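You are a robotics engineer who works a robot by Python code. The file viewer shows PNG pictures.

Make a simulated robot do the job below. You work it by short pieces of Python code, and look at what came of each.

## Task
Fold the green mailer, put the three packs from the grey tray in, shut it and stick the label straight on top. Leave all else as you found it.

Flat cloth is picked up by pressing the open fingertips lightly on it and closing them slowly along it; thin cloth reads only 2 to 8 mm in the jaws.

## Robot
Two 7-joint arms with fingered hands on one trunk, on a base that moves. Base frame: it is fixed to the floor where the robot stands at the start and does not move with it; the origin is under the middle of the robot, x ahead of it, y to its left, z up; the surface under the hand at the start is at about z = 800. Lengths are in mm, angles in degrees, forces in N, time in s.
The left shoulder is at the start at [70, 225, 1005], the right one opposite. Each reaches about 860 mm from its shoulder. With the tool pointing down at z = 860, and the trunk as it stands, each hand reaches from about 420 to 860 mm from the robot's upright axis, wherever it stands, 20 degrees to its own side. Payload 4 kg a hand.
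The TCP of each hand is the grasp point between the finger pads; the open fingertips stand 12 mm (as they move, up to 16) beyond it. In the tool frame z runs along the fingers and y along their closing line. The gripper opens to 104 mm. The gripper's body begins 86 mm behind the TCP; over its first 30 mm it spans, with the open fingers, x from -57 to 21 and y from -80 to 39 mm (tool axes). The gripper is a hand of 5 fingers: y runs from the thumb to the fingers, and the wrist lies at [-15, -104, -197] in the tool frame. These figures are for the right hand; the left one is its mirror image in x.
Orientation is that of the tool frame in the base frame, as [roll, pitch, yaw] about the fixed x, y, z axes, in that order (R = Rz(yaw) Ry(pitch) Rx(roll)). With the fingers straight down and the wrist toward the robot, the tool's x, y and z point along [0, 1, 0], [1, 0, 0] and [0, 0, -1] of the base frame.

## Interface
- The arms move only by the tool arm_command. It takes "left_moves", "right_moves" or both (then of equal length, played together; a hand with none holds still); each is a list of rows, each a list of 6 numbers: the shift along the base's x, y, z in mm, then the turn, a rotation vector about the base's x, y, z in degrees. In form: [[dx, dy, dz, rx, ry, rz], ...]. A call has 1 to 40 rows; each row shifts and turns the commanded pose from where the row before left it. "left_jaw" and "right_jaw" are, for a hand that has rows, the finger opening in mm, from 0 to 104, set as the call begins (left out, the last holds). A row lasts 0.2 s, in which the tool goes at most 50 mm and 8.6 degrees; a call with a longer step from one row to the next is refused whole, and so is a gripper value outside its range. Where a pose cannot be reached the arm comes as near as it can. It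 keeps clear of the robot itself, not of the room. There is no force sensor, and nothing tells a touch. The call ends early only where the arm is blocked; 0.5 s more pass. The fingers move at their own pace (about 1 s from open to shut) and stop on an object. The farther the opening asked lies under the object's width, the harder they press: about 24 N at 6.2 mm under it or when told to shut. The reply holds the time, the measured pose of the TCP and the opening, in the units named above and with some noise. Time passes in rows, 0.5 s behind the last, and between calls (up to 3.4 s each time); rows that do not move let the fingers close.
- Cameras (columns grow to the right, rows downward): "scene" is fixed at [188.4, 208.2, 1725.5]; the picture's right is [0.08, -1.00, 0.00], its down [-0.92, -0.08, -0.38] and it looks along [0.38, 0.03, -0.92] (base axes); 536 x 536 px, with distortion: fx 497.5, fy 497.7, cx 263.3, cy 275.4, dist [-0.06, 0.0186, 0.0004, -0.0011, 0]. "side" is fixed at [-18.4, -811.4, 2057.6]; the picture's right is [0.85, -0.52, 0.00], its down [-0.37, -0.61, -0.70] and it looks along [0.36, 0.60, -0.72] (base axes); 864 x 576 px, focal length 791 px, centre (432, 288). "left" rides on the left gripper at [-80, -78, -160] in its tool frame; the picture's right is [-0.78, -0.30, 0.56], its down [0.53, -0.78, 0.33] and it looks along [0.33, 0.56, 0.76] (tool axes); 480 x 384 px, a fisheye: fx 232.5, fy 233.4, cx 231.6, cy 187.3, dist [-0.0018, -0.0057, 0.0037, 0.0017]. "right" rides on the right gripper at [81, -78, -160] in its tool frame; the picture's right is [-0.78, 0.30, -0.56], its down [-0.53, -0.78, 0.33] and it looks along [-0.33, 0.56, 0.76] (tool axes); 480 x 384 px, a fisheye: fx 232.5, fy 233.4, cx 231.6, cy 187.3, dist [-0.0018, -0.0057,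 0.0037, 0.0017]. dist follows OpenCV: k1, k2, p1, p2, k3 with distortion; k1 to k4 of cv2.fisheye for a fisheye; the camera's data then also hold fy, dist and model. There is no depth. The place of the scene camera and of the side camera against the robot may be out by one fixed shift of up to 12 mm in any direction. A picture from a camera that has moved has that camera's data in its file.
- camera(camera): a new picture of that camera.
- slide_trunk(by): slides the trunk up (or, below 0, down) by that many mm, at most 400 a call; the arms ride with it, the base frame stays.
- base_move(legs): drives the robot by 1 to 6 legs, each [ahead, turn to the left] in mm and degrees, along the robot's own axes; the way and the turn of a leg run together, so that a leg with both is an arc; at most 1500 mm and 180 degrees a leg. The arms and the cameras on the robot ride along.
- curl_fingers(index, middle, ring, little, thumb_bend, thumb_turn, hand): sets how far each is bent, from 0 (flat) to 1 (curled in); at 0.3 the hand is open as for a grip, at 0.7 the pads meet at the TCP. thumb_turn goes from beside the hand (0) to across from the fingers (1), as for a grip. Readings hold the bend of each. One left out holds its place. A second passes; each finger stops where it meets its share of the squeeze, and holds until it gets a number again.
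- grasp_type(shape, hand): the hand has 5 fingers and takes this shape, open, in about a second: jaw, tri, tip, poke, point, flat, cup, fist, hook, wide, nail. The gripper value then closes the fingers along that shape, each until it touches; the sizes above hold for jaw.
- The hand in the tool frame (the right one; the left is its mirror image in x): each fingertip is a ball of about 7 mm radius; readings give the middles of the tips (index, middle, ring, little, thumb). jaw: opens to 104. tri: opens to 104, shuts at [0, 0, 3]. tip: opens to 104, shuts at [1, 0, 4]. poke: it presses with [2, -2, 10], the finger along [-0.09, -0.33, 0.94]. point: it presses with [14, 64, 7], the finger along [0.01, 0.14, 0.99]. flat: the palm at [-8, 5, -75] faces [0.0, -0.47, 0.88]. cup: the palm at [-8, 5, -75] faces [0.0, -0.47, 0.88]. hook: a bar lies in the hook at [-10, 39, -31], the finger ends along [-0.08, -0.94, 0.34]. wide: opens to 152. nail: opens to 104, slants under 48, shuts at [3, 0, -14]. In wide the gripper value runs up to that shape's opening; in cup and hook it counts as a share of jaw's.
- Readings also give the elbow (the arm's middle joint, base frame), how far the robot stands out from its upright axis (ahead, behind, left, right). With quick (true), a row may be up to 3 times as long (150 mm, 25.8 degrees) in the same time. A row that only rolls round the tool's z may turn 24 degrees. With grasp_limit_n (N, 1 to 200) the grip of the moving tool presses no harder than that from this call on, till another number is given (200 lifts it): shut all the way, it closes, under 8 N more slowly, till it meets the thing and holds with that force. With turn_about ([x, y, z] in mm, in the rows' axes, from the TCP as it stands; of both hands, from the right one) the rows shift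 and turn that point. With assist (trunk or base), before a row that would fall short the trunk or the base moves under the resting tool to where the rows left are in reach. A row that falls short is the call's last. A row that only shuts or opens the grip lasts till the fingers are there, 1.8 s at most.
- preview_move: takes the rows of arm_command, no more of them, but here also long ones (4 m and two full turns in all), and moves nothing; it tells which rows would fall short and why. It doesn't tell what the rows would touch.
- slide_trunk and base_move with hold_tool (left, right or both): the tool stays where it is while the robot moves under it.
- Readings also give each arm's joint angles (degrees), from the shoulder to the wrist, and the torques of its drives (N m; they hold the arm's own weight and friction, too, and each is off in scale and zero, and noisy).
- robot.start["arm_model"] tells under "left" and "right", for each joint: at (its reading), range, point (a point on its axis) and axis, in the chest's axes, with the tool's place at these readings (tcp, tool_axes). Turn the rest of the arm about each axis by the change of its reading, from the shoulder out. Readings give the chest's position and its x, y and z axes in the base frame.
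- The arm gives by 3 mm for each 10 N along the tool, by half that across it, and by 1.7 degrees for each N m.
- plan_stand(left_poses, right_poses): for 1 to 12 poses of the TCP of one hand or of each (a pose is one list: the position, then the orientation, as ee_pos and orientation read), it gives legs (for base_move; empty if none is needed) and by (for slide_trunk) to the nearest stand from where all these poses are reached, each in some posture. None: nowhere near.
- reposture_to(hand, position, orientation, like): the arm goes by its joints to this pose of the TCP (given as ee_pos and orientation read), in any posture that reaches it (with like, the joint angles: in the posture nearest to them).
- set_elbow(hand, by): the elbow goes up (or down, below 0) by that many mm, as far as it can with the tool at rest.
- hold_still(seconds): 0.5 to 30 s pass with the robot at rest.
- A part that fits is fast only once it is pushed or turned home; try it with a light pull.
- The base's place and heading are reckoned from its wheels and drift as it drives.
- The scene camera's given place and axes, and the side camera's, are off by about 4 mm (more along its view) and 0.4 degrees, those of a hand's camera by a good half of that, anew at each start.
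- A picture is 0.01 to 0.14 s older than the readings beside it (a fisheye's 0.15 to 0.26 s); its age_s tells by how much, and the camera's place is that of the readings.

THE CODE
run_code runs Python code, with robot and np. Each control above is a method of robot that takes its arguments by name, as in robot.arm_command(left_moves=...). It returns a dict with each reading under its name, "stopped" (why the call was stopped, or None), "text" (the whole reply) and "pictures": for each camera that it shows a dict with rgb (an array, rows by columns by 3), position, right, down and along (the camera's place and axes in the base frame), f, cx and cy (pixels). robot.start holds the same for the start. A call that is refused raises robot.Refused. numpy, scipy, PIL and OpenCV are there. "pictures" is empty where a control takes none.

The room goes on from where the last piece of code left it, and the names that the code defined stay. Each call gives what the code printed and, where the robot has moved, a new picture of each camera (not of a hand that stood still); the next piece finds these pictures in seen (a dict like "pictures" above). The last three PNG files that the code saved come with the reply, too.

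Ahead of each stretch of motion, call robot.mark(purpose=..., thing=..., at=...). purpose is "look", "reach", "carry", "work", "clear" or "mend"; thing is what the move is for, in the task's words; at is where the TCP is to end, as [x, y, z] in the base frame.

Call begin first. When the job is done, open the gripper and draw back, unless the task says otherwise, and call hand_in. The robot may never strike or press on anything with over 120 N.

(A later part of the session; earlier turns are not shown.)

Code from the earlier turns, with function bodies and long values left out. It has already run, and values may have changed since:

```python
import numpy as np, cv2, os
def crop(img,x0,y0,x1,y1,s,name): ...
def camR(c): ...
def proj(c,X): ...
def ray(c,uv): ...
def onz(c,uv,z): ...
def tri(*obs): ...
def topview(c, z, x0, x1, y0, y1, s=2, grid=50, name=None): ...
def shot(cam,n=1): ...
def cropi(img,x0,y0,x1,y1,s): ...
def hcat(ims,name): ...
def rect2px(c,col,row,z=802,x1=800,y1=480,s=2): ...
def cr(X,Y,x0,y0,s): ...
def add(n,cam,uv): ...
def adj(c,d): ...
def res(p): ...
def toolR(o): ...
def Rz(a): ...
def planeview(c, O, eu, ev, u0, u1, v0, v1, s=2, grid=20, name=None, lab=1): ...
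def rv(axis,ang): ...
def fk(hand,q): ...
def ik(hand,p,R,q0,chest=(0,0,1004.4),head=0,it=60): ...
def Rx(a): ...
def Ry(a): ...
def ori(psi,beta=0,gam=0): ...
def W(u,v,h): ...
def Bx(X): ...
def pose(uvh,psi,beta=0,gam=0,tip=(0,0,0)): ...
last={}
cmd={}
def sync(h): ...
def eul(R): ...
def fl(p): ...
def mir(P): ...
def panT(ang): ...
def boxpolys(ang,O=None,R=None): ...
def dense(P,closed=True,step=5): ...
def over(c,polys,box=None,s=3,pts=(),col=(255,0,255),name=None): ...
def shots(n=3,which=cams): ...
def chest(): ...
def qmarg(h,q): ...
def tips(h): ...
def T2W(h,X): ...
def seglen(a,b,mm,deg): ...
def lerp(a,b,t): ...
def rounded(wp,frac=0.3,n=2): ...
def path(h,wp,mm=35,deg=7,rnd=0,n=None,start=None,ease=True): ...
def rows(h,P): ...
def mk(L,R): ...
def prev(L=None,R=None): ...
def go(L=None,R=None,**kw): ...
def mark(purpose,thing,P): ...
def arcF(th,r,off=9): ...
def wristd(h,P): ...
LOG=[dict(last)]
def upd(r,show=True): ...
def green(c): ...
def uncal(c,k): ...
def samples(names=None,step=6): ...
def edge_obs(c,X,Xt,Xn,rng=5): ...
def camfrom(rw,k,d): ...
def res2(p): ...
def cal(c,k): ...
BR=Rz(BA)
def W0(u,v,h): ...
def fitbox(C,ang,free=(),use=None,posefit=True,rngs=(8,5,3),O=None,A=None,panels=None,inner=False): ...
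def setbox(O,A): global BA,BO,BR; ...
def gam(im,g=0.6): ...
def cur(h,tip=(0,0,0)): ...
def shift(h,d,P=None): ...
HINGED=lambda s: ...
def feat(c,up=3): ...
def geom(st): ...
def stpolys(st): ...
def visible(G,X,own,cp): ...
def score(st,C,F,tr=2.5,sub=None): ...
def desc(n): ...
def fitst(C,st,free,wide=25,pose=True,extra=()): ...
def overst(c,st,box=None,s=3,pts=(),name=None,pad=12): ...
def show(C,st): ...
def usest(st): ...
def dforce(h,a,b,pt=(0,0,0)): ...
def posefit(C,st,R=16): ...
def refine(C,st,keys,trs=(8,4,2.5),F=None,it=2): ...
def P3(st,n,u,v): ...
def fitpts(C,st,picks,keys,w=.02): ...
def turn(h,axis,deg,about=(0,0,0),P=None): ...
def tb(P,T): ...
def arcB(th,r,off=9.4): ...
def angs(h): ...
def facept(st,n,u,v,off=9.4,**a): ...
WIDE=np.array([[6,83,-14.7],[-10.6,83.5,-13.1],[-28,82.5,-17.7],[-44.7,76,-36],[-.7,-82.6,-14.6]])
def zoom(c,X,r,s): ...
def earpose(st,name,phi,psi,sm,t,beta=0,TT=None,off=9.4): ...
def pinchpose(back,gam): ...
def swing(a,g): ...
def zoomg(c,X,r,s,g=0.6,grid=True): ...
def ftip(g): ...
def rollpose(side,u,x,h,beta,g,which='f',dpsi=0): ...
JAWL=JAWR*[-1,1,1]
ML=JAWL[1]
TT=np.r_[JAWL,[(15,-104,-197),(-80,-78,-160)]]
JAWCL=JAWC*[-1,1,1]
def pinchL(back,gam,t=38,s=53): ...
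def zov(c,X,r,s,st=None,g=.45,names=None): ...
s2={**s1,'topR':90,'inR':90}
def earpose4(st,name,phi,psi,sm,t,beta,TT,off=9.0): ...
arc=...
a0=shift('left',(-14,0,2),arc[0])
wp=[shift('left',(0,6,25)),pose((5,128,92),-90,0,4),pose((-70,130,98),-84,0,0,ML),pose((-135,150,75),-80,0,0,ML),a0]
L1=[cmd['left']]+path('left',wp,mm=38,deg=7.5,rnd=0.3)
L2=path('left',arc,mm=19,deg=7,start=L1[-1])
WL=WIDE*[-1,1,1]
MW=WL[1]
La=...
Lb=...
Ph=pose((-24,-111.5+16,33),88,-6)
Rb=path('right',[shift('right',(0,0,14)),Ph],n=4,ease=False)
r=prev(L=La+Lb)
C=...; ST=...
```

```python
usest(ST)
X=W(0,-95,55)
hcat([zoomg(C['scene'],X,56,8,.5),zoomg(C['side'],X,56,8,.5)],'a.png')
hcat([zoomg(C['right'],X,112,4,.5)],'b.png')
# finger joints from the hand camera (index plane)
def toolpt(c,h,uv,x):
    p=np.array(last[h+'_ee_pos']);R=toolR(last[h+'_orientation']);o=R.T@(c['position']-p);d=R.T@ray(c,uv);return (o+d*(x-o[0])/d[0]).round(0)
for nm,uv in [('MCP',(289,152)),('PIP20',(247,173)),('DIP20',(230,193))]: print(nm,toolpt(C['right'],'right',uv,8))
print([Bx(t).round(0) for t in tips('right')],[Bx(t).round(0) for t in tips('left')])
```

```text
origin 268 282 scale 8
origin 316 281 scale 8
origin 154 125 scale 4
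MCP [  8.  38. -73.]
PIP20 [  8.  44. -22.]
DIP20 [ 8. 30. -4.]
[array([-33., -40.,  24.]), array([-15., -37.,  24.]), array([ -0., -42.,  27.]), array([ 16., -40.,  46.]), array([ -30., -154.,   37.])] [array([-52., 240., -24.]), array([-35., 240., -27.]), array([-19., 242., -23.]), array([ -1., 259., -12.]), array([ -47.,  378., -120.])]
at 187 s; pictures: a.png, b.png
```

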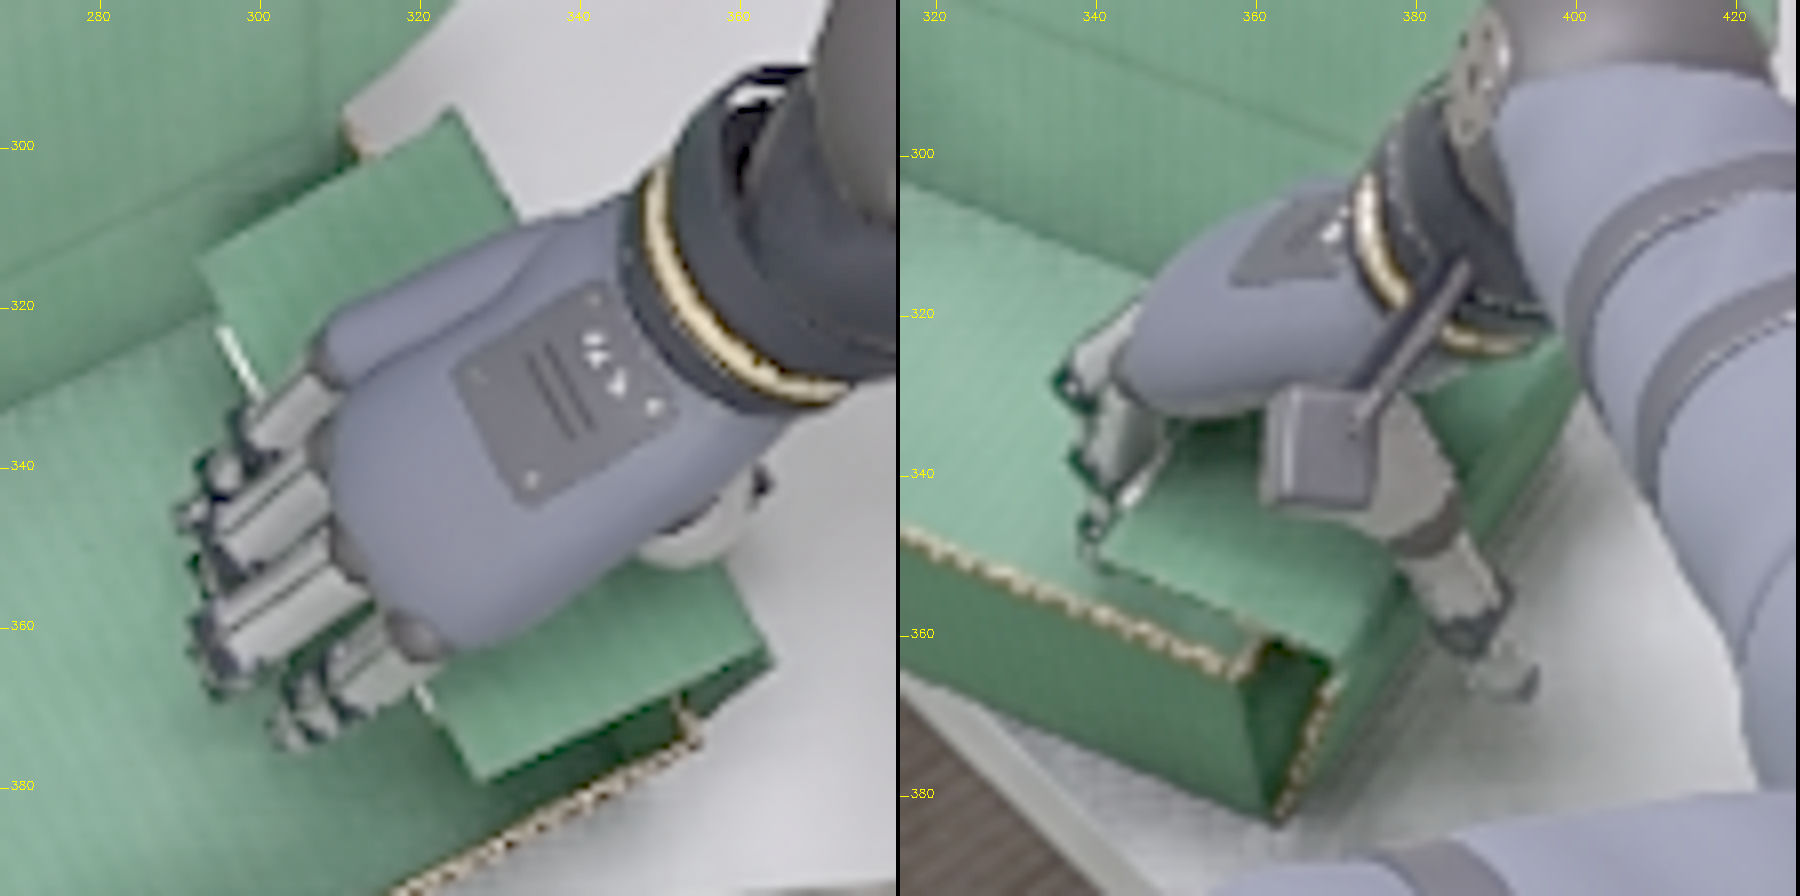

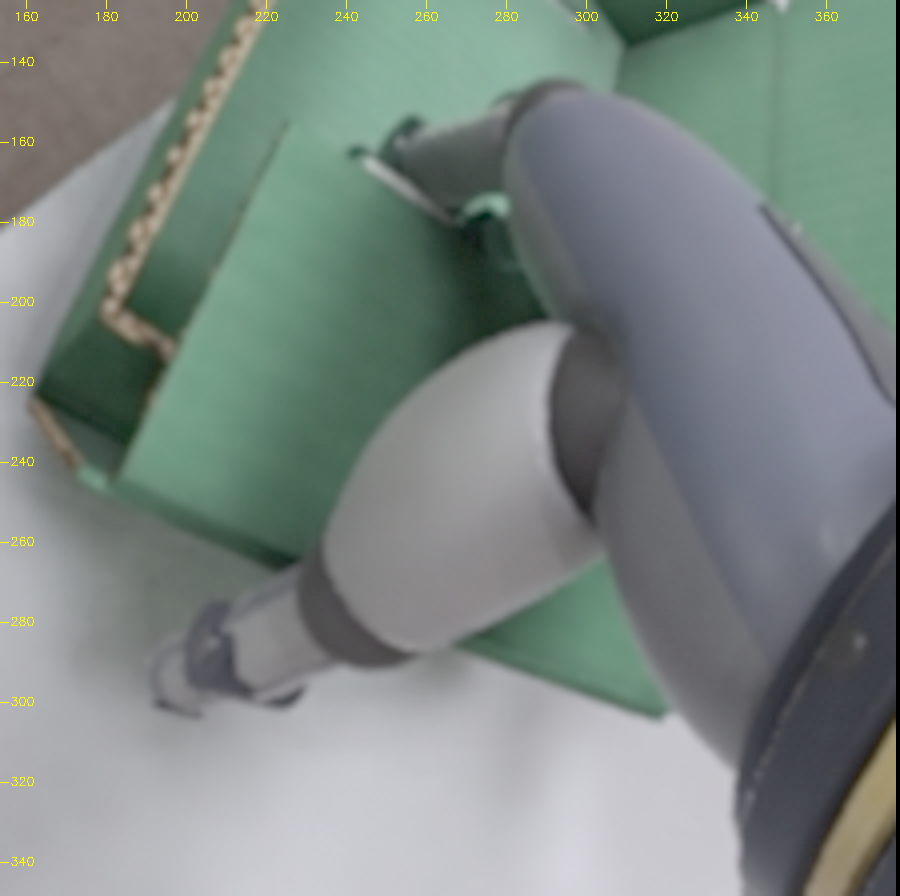

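```python
ST.update(outR=72.,topR=52.,inR=54.,efL=84.,front=83.5);usest(ST)
st={**ST,'ebL':84.}
PL0=pinchL(80.5,2)
wp=[pose((-44,336,-82),-90,35),pose((-40,338,-10),-90,28),pose((-15,250,85),-91,12),pose((22,125,100),-92,0,2),PL0]
L1=path('left',wp,mm=45,deg=7,rnd=0.3)
Rr=path('right',[shift('right',(0,0,45)),pose((-2,-103.5,95),90,20)],mm=22,deg=6,rnd=0.3)
for P in L1: print(tb(P,[WL[1],WL[4],(0,20,6)]).astype(int).tolist())
r=prev(L=L1,R=Rr)
if 'short' not in r['text']:
    mark('mend','right side wall of the green mailer',L1); go(L=L1,R=Rr,left_jaw=26)
    C=shots(3)
    ST=fitst(C,ST,['back','front','ebL','efL','outR',('topR','inR')],wide=10)
    show(C,ST)
```

```text
[[-33, 260, -23], [-44, 397, -117], [-44, 301, -75]]
[[-31, 273, 11], [-41, 415, -74], [-42, 317, -39]]
[[-26, 254, 45], [-35, 404, -27], [-36, 302, 0]]
[[-19, 226, 74], [-28, 382, 16], [-29, 278, 33]]
[[-10, 191, 95], [-18, 351, 51], [-20, 247, 59]]
[[0, 151, 109], [-7, 315, 79], [-10, 210, 78]]
[[11, 109, 114], [5, 275, 98], [2, 170, 88]]
[[22, 66, 109], [18, 232, 103], [14, 129, 87]]
[[31, 35, 81], [27, 201, 82], [23, 99, 61]]
[[33, 31, 60], [28, 197, 61], [25, 95, 40]]
PREVIEW: every row is in reach
left fingertips at the last pose, as now bent (base frame): [[369.0, 232.0, 862.0], [384.0, 240.0, 862.0], [398.0, 248.0, 866.0], [410.0, 262.0, 885.0], [292.0, 380.0, 863.0]]
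right fingertips at the last pose, as now bent (base frame): [[393.0, 150.0, 914.0], [407.0, 161.0, 915.0], [422.0, 166.0, 917.0], [439.0, 170.0, 935.0], [454.0, 63.0, 876.0]]
t 190.0 stopped None
  left box [ 24.4 116.6  45.3] err(box) [-0.9  2.  -0.9] [ 0.1 -0.   0.1] gap 27.2 q [ 32.  50. -38. 105.  81. -70. -42.]
  right box [  -4.3 -103.9   96.1] err(box) [-2.3 -0.4  1.1] [ 0.  0. -0.] gap 97.7 q [ 70.  31. -81.  77. 129. -63. -79.]
{'x': 376.1, 'y': 198.4, 'z': 802.4, 'A': 30.2, 'front': 84.5, 'efL': 94.5, 'efR': 90.0, 'pitch': 0.0, 'roll': 0.0, 'back': 75.5, 'lid': 1.5, 'tuck': 0.0, 'outL': 0.0, 'outR': 56.5, 'dustL': 0.0, 'dustR': -2.5, 'ebR': 90.0, 'ebL': 83.0, 'topR': 53.5, 'inR': 53.5} start-frame [-57.8  50.4  -0. ]
at 191 s; pictures: scene, right, left, side, a.png, b.png
```

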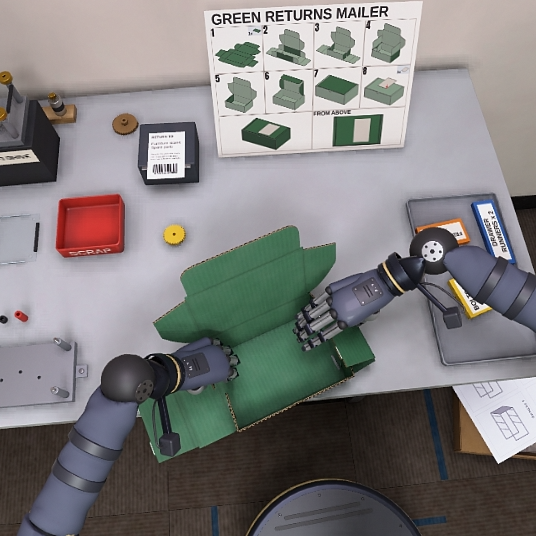

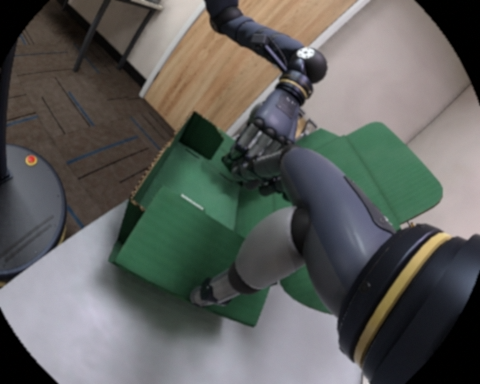

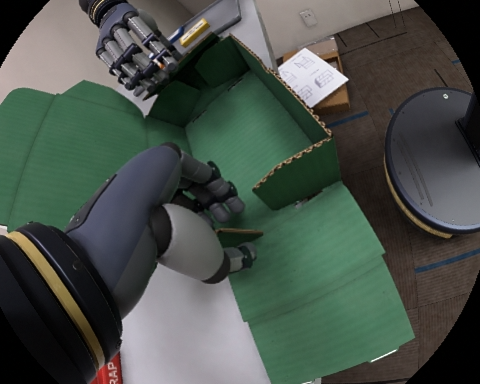

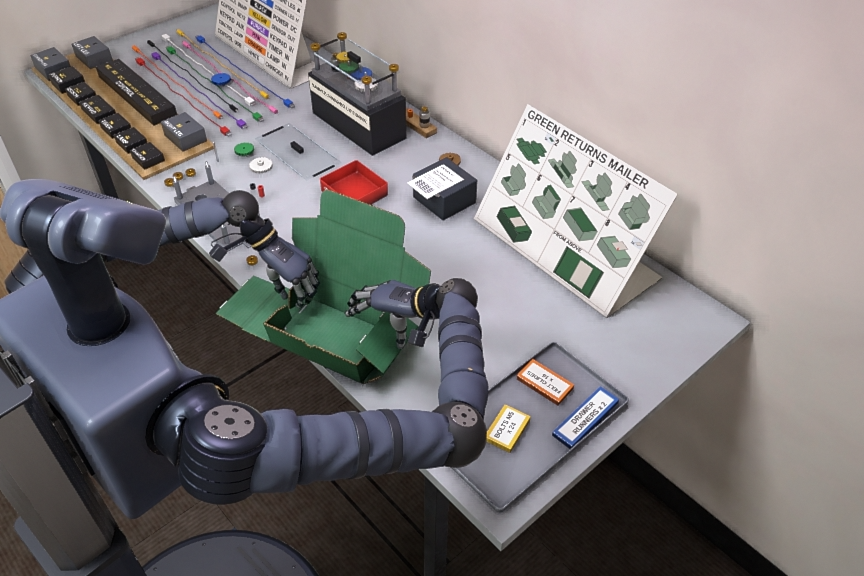

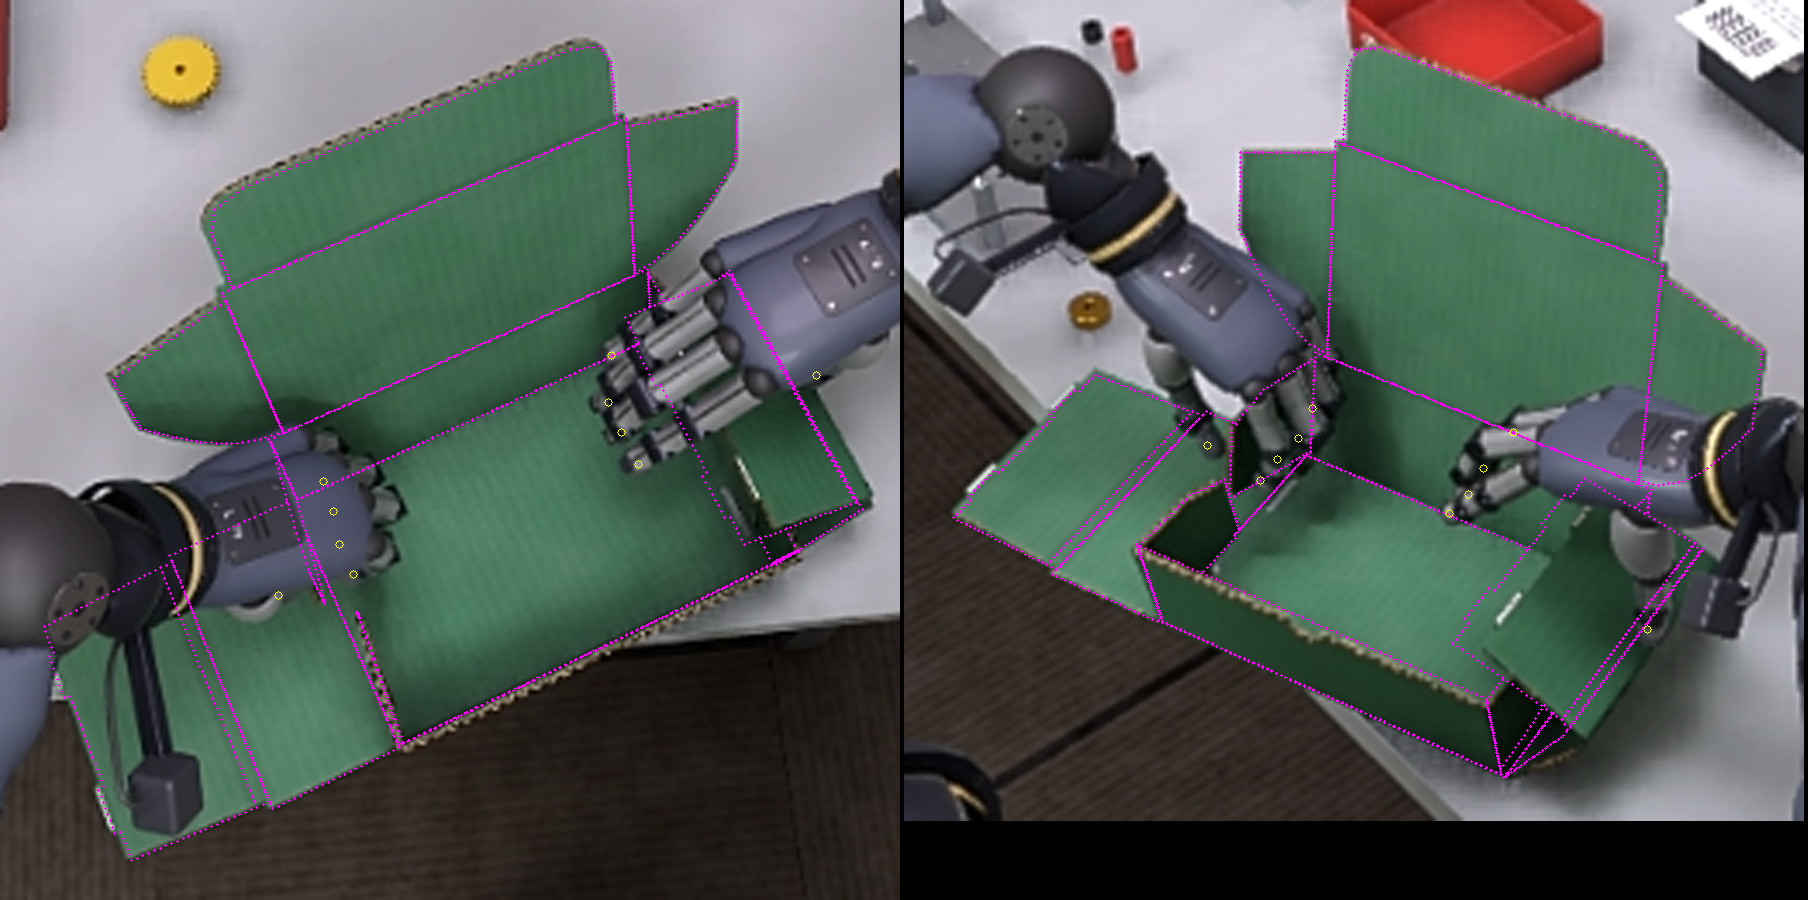

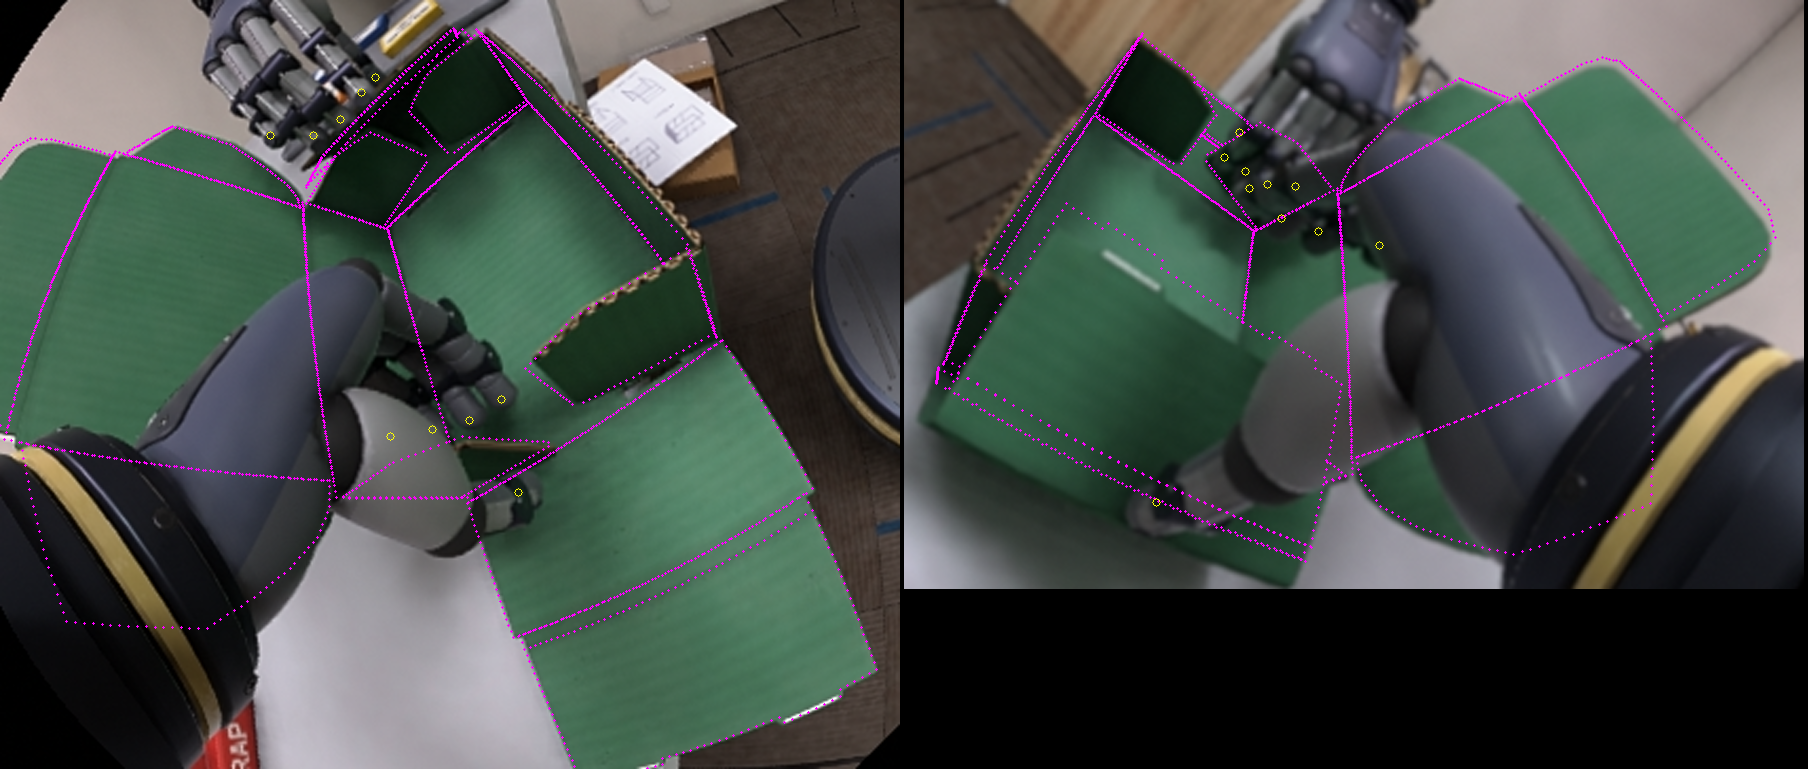

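```python
usest(ST)
print(cur('left'),angs('left'),cur('right'),angs('right'),[Bx(t).round(0) for t in tips('right')])
def rotabout(P,pt,axis,deg):
    Q=rv(BR@np.array(axis,float),deg);c=W(*pt);return (c+Q@(P[0]-c),Q@P[1])
PL=cmd['left']
PLs=shift('left',(0,0,-7),rotabout(PL,(71,0,-1.2),(0,1,0),-14.5))
print(tb(PLs,JAWCL).astype(int).tolist())
Ra=path('right',[rollpose(-1,-2,-64,68,27,100,'t'),rollpose(-1,-2,-66,44,35,100,'t')],n=5,ease=False,rnd=0.3)
Lsw=path('left',[PLs],n=4,ease=False)
r=prev(L=Lsw,R=Ra)
if 'short' not in r['text']:
    mark('mend','right side wall of the green mailer',Ra); go(L=[PL],R=Ra,left_jaw=0)
    if last['left_finger_gap']>3: go(L=[PL],left_jaw=0)
    mark('mend','back wall of the green mailer',Lsw); go(L=Lsw)
    C=shots(3)
    ST=fitst(C,{**ST,'back':89,'outR':50,'topR':46,'inR':46},['back','front','efL','outR',('topR','inR')],wide=10)
    show(C,ST)
```

```text
[ 19.81 114.02  46.16] [-90.4  -0.    2. ] [  -1.41 -104.7    95.  ] [91.6 20.  -0. ] [array([-12., -48., 114.]), array([  7., -49., 111.]), array([ 22., -48., 117.]), array([ 38., -58., 133.]), array([  -3., -160.,   76.])]
[[5, 107, 19], [21, 107, 24], [35, 106, 32], [46, 104, 48], [10, 122, 22], [42, 94, 118], [12, 218, 231]]
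PREVIEW: every row is in reach
left fingertips at the last pose, as now bent (base frame): [[331.0, 282.0, 821.0], [345.0, 290.0, 826.0], [358.0, 296.0, 834.0], [369.0, 300.0, 850.0], [316.0, 320.0, 824.0]]
right fingertips at the last pose, as now bent (base frame): [[410.0, 123.0, 914.0], [425.0, 132.0, 914.0], [439.0, 139.0, 917.0], [460.0, 134.0, 931.0], [465.0, 41.0, 848.0]]
t 194.9 stopped None
  left box [ 18.9 115.7  45.5] err(box) [-0.9  1.7 -0.7] [-0. -0. -0.] gap 0.0 q [ 32.  50. -38. 105.  81. -70. -42.]
  right box [  -2.3 -132.9   81.1] err(box) [-0.3 -0.2  0.8] [-0.1  0.  -0. ] gap 97.7 q [ 60.  32. -73.  67. 141. -70. -94.]
t 196.2 stopped None
  left box [  9.9 115.2  25.4] err(box) [0.4 1.2 0.5] [-0.2 -0.4 -0.1] gap 0.0 q [ 23.  54. -38. 116.  65. -56. -41.]
  right box [  -2.5 -132.5   81.3] err(box) [-0.5  0.3  1. ] [-0.1  0.1 -0.1] gap 97.7 q [ 60.  32. -73.  67. 141. -70. -94.]
{'x': 384.3, 'y': 225.8, 'z': 802.4, 'A': 46.4, 'front': 84.5, 'efL': 93.5, 'efR': 90.0, 'pitch': 0.0, 'roll': 0.0, 'back': 91.0, 'lid': 1.5, 'tuck': 0.0, 'outL': 0.0, 'outR': 48.5, 'dustL': 0.0, 'dustR': -2.5, 'ebR': 90.0, 'ebL': 83.0, 'topR': 52.5, 'inR': 52.5} start-frame [-42.7  74.6  -0. ]
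at 198 s; pictures: scene, right, left, side, a.png, b.png
```

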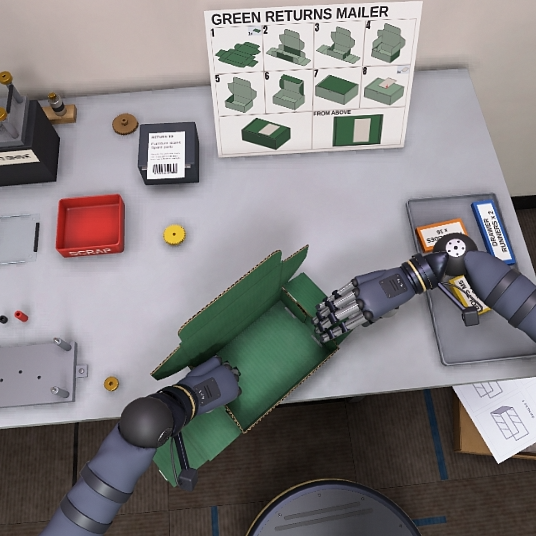

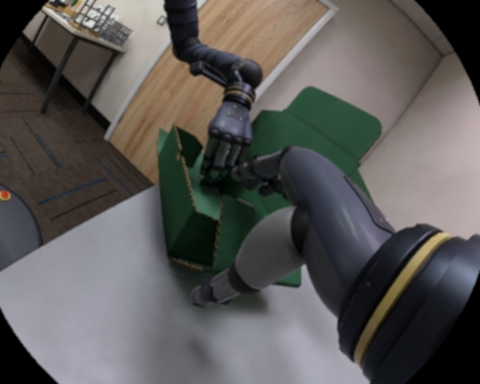

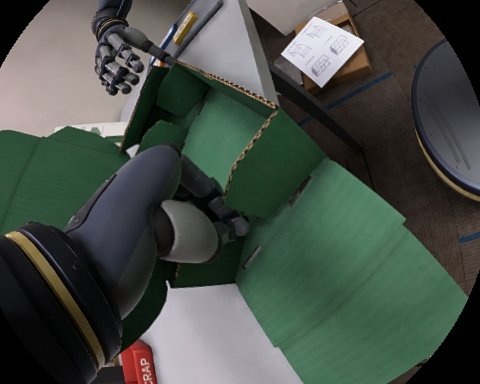

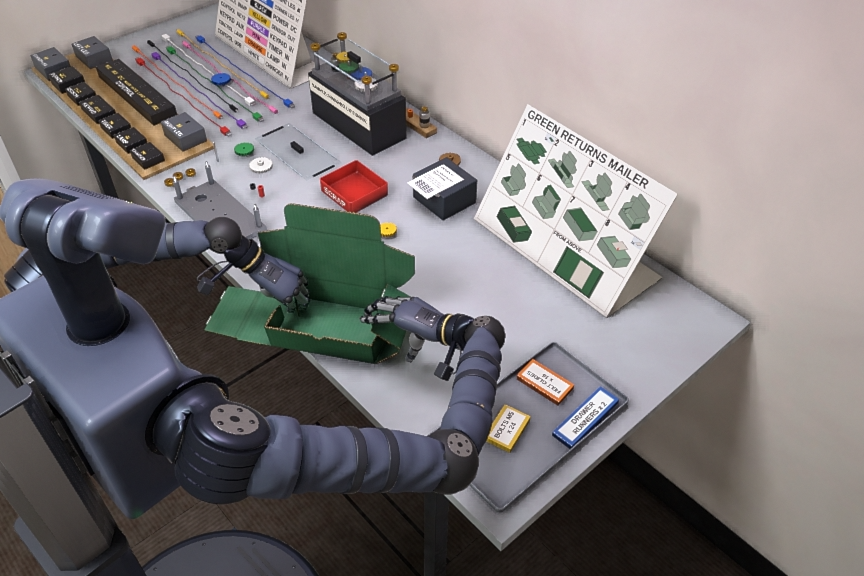

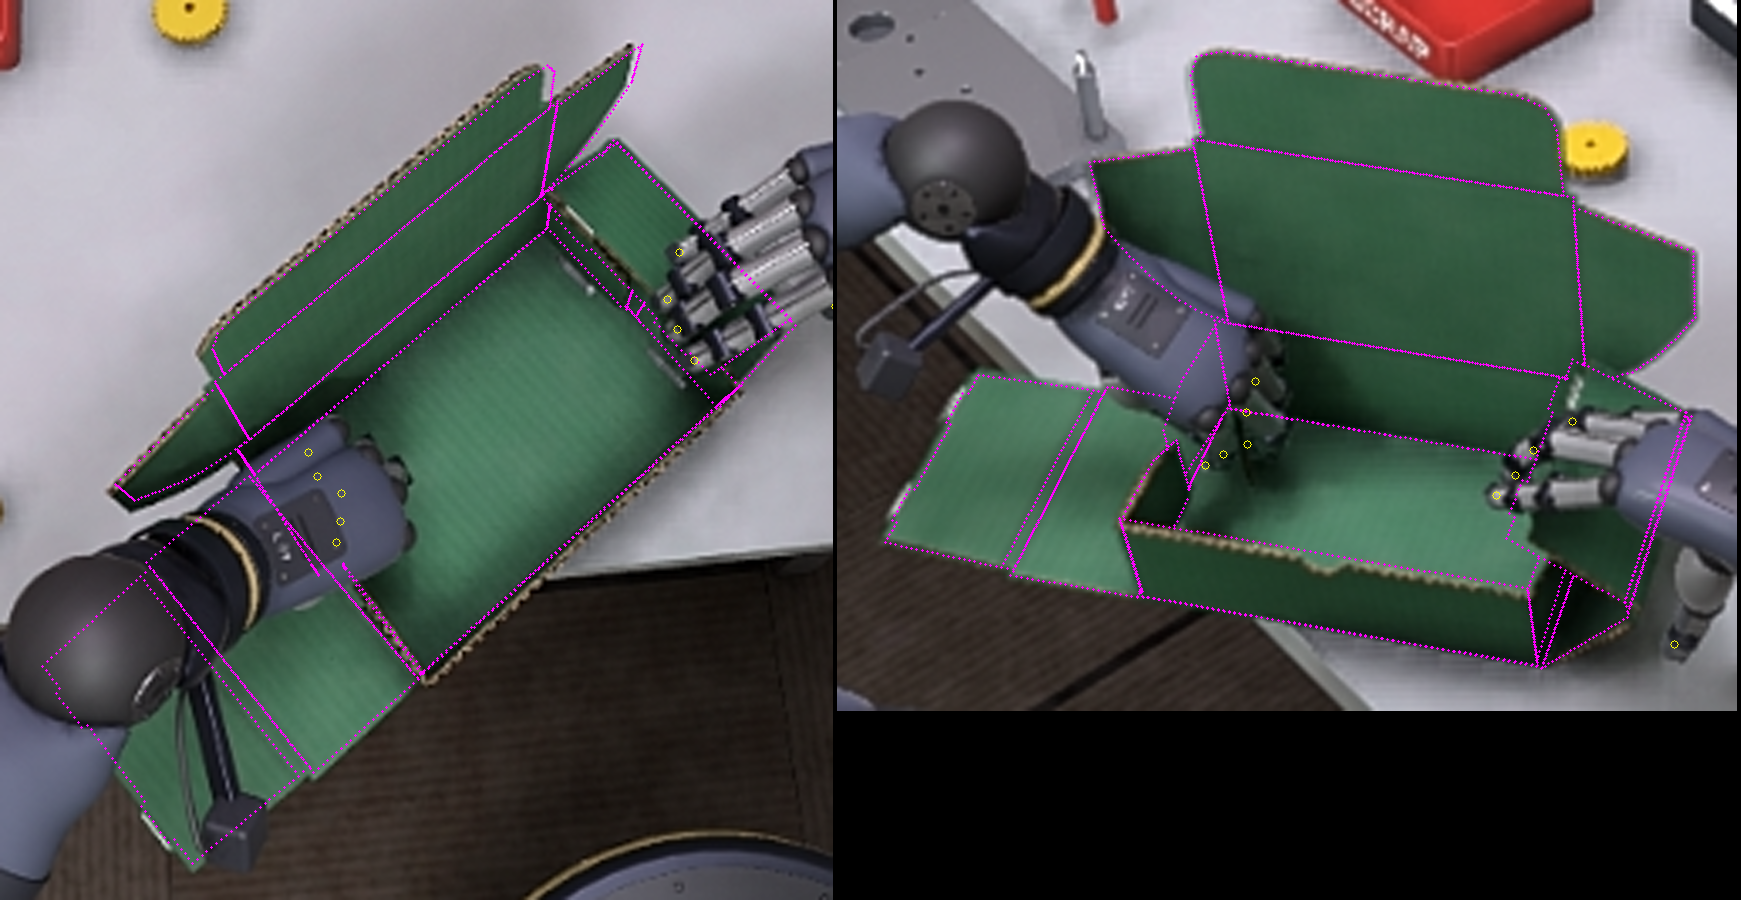

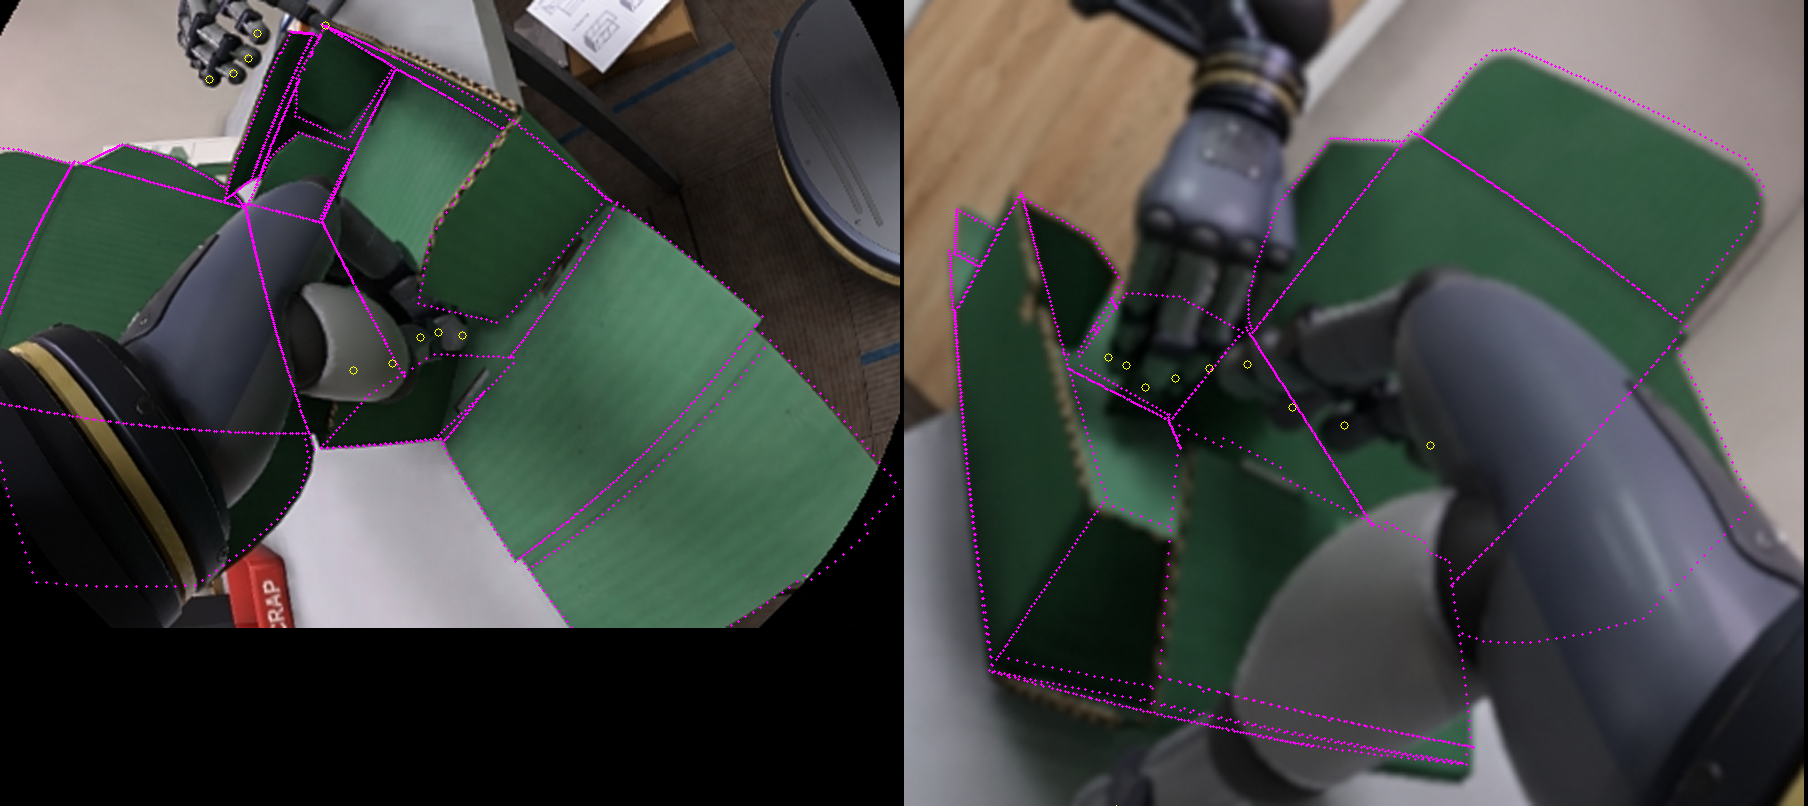

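```python
usest(ST)
print(cur('left'),angs('left'),cur('right'),angs('right'),[Bx(t).round(0) for t in tips('right')],[Bx(t).round(0) for t in tips('left')])
U=-3
Pa=rollpose(-1,U,-68,44,35,100,'t',dpsi=-6)
Ra=path('right',[Pa],mm=25,deg=6,ease=False)
Rb=path('right',[rollpose(-1,U,-35,46,33,45,'t',dpsi=-5),rollpose(-1,U,-8.5,53,28,45,'t',dpsi=-3),rollpose(-1,U,-8.5,48,13,45,'t',dpsi=-2)],mm=11,deg=6,start=Pa,ease=False)
Rc=[rollpose(-1,U,-8.5,h,b,g,'t',dpsi=-2) for h,b,g in [(42,9,38),(36,5,32),(31,2,26),(27,0,20),(25,0,14),(24,0,9)]]
for P in Ra: print(tb(P,[ftip(100),ftip(100)*[1,-1,1]]).astype(int).tolist())
for P in Rb: print(tb(P,[ftip(45),ftip(45)*[1,-1,1]]).astype(int).tolist())
print(wristd('right',Ra+Rb+Rc))
r=prev(R=Ra+Rb+Rc)
```

```text
[15.52 93.88 24.84] [-106.6   -0.1   16.5] [ -64.32 -139.89   80.33] [73.8 35.  -0. ] [array([-57., -89., 113.]), array([-39., -94., 111.]), array([ -25., -100.,  116.]), array([ -13., -118.,  129.]), array([ -79., -186.,   47.])] [array([ 8., 99., 22.]), array([26., 81., 24.]), array([40., 85., 34.]), array([50., 81., 50.]), array([15., 91., 26.])]
[[-31, -90, 110], [-52, -182, 44]]
[[-12, -88, 110], [-28, -181, 44]]
[[7, -86, 110], [-3, -180, 44]]
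[[2, -100, 83], [-2, -149, 50]]
[[1, -91, 79], [-3, -142, 47]]
[[1, -81, 80], [-3, -132, 50]]
[[0, -70, 81], [-3, -123, 52]]
[[0, -65, 76], [-3, -120, 52]]
[[-1, -63, 69], [-3, -120, 50]]
[[-1, -62, 61], [-3, -120, 48]]
[582. 610. 637. 635. 631. 625. 620. 613. 606. 599. 596. 594. 592. 592. 593. 594.]
PREVIEW: every row is in reach
right fingertips at the last pose, as now bent (base frame): [[415.0, 187.0, 829.0], [427.0, 199.0, 828.0], [437.0, 211.0, 832.0], [452.0, 219.0, 851.0], [501.0, 107.0, 831.0]]
at 200 s; pictures: scene, side
```

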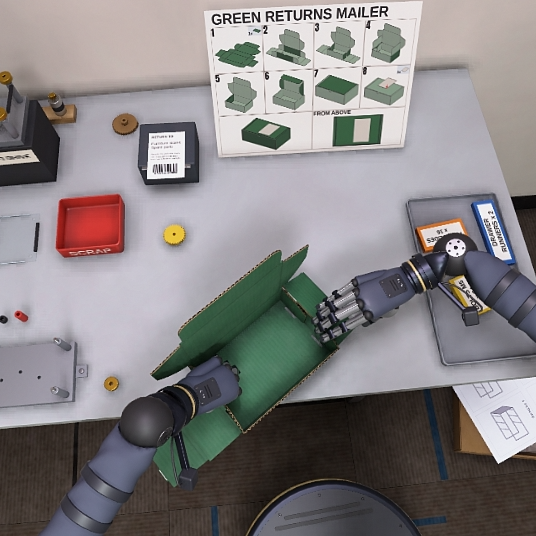

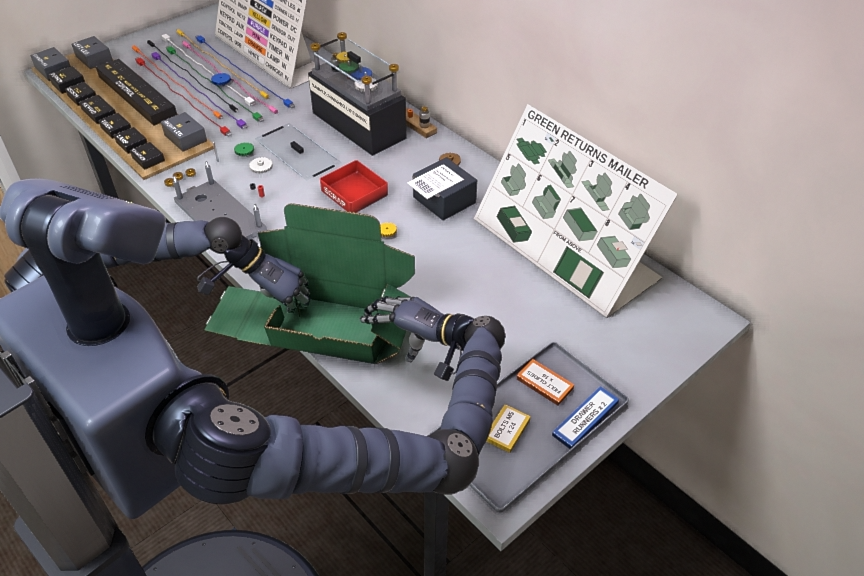

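```python
Ld=path('left',[shift('left',(0,0,-5))],n=2,ease=False)
mark('mend','right side wall of the green mailer',Rb)
go(L=Ld,R=Ra); go(R=Rb,right_jaw=45)
print([Bx(t).round(0) for t in tips('right')])
C=shots(3)
s=posefit(C,{**ST,'outR':88,'topR':56,'inR':56,'ebL':112})
ST=fitst(C,s,['back','front','efL'],wide=6)
show(C,ST)
```

```text
t 201.1 stopped None
  left box [14.8 94.5 25.1] err(box) [-0.7  0.6  5.2] [-0.6 -0.4 -0.1] gap 0.0 q [ 22.  54. -38. 116.  65. -56. -41.]
  right box [   3.  -134.2   80.4] err(box) [1.3 0.8 0.1] [-0.  -0.   0.2] gap 97.7 q [  70.    2.  -73.   14.  138.  -98. -109.]
t 202.9 stopped None
  left box [14.5 94.4 24.1] err(box) [-1.   0.5  4.2] [-0.6 -0.4 -0.1] gap 0.0 q [ 23.  54. -38. 116.  65. -56. -41.]
  right box [ -4.3 -95.2  62.5] err(box) [-2.3 -2.7  0.4] [-0.6 -0.1  0. ] gap 59.7 q [ 74.  11. -86.  49. 127. -77. -92.]
[array([ -9., -64.,  67.]), array([  8., -66.,  66.]), array([ 24., -59.,  69.]), array([ 38., -65.,  83.]), array([  -7., -135.,   50.])]
{'x': 382.7, 'y': 226.6, 'z': 802.4, 'A': 45.8, 'front': 82.0, 'efL': 97.0, 'efR': 90.0, 'pitch': 0.0, 'roll': 0.0, 'back': 91.0, 'lid': 1.5, 'tuck': 0.0, 'outL': 0.0, 'outR': 88.0, 'dustL': 0.0, 'dustR': -2.5, 'ebR': 90.0, 'ebL': 112.0, 'topR': 56.0, 'inR': 56.0} start-frame [-44.   75.8  -0. ]
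at 203 s; pictures: scene, right, side, a.png, b.png
```

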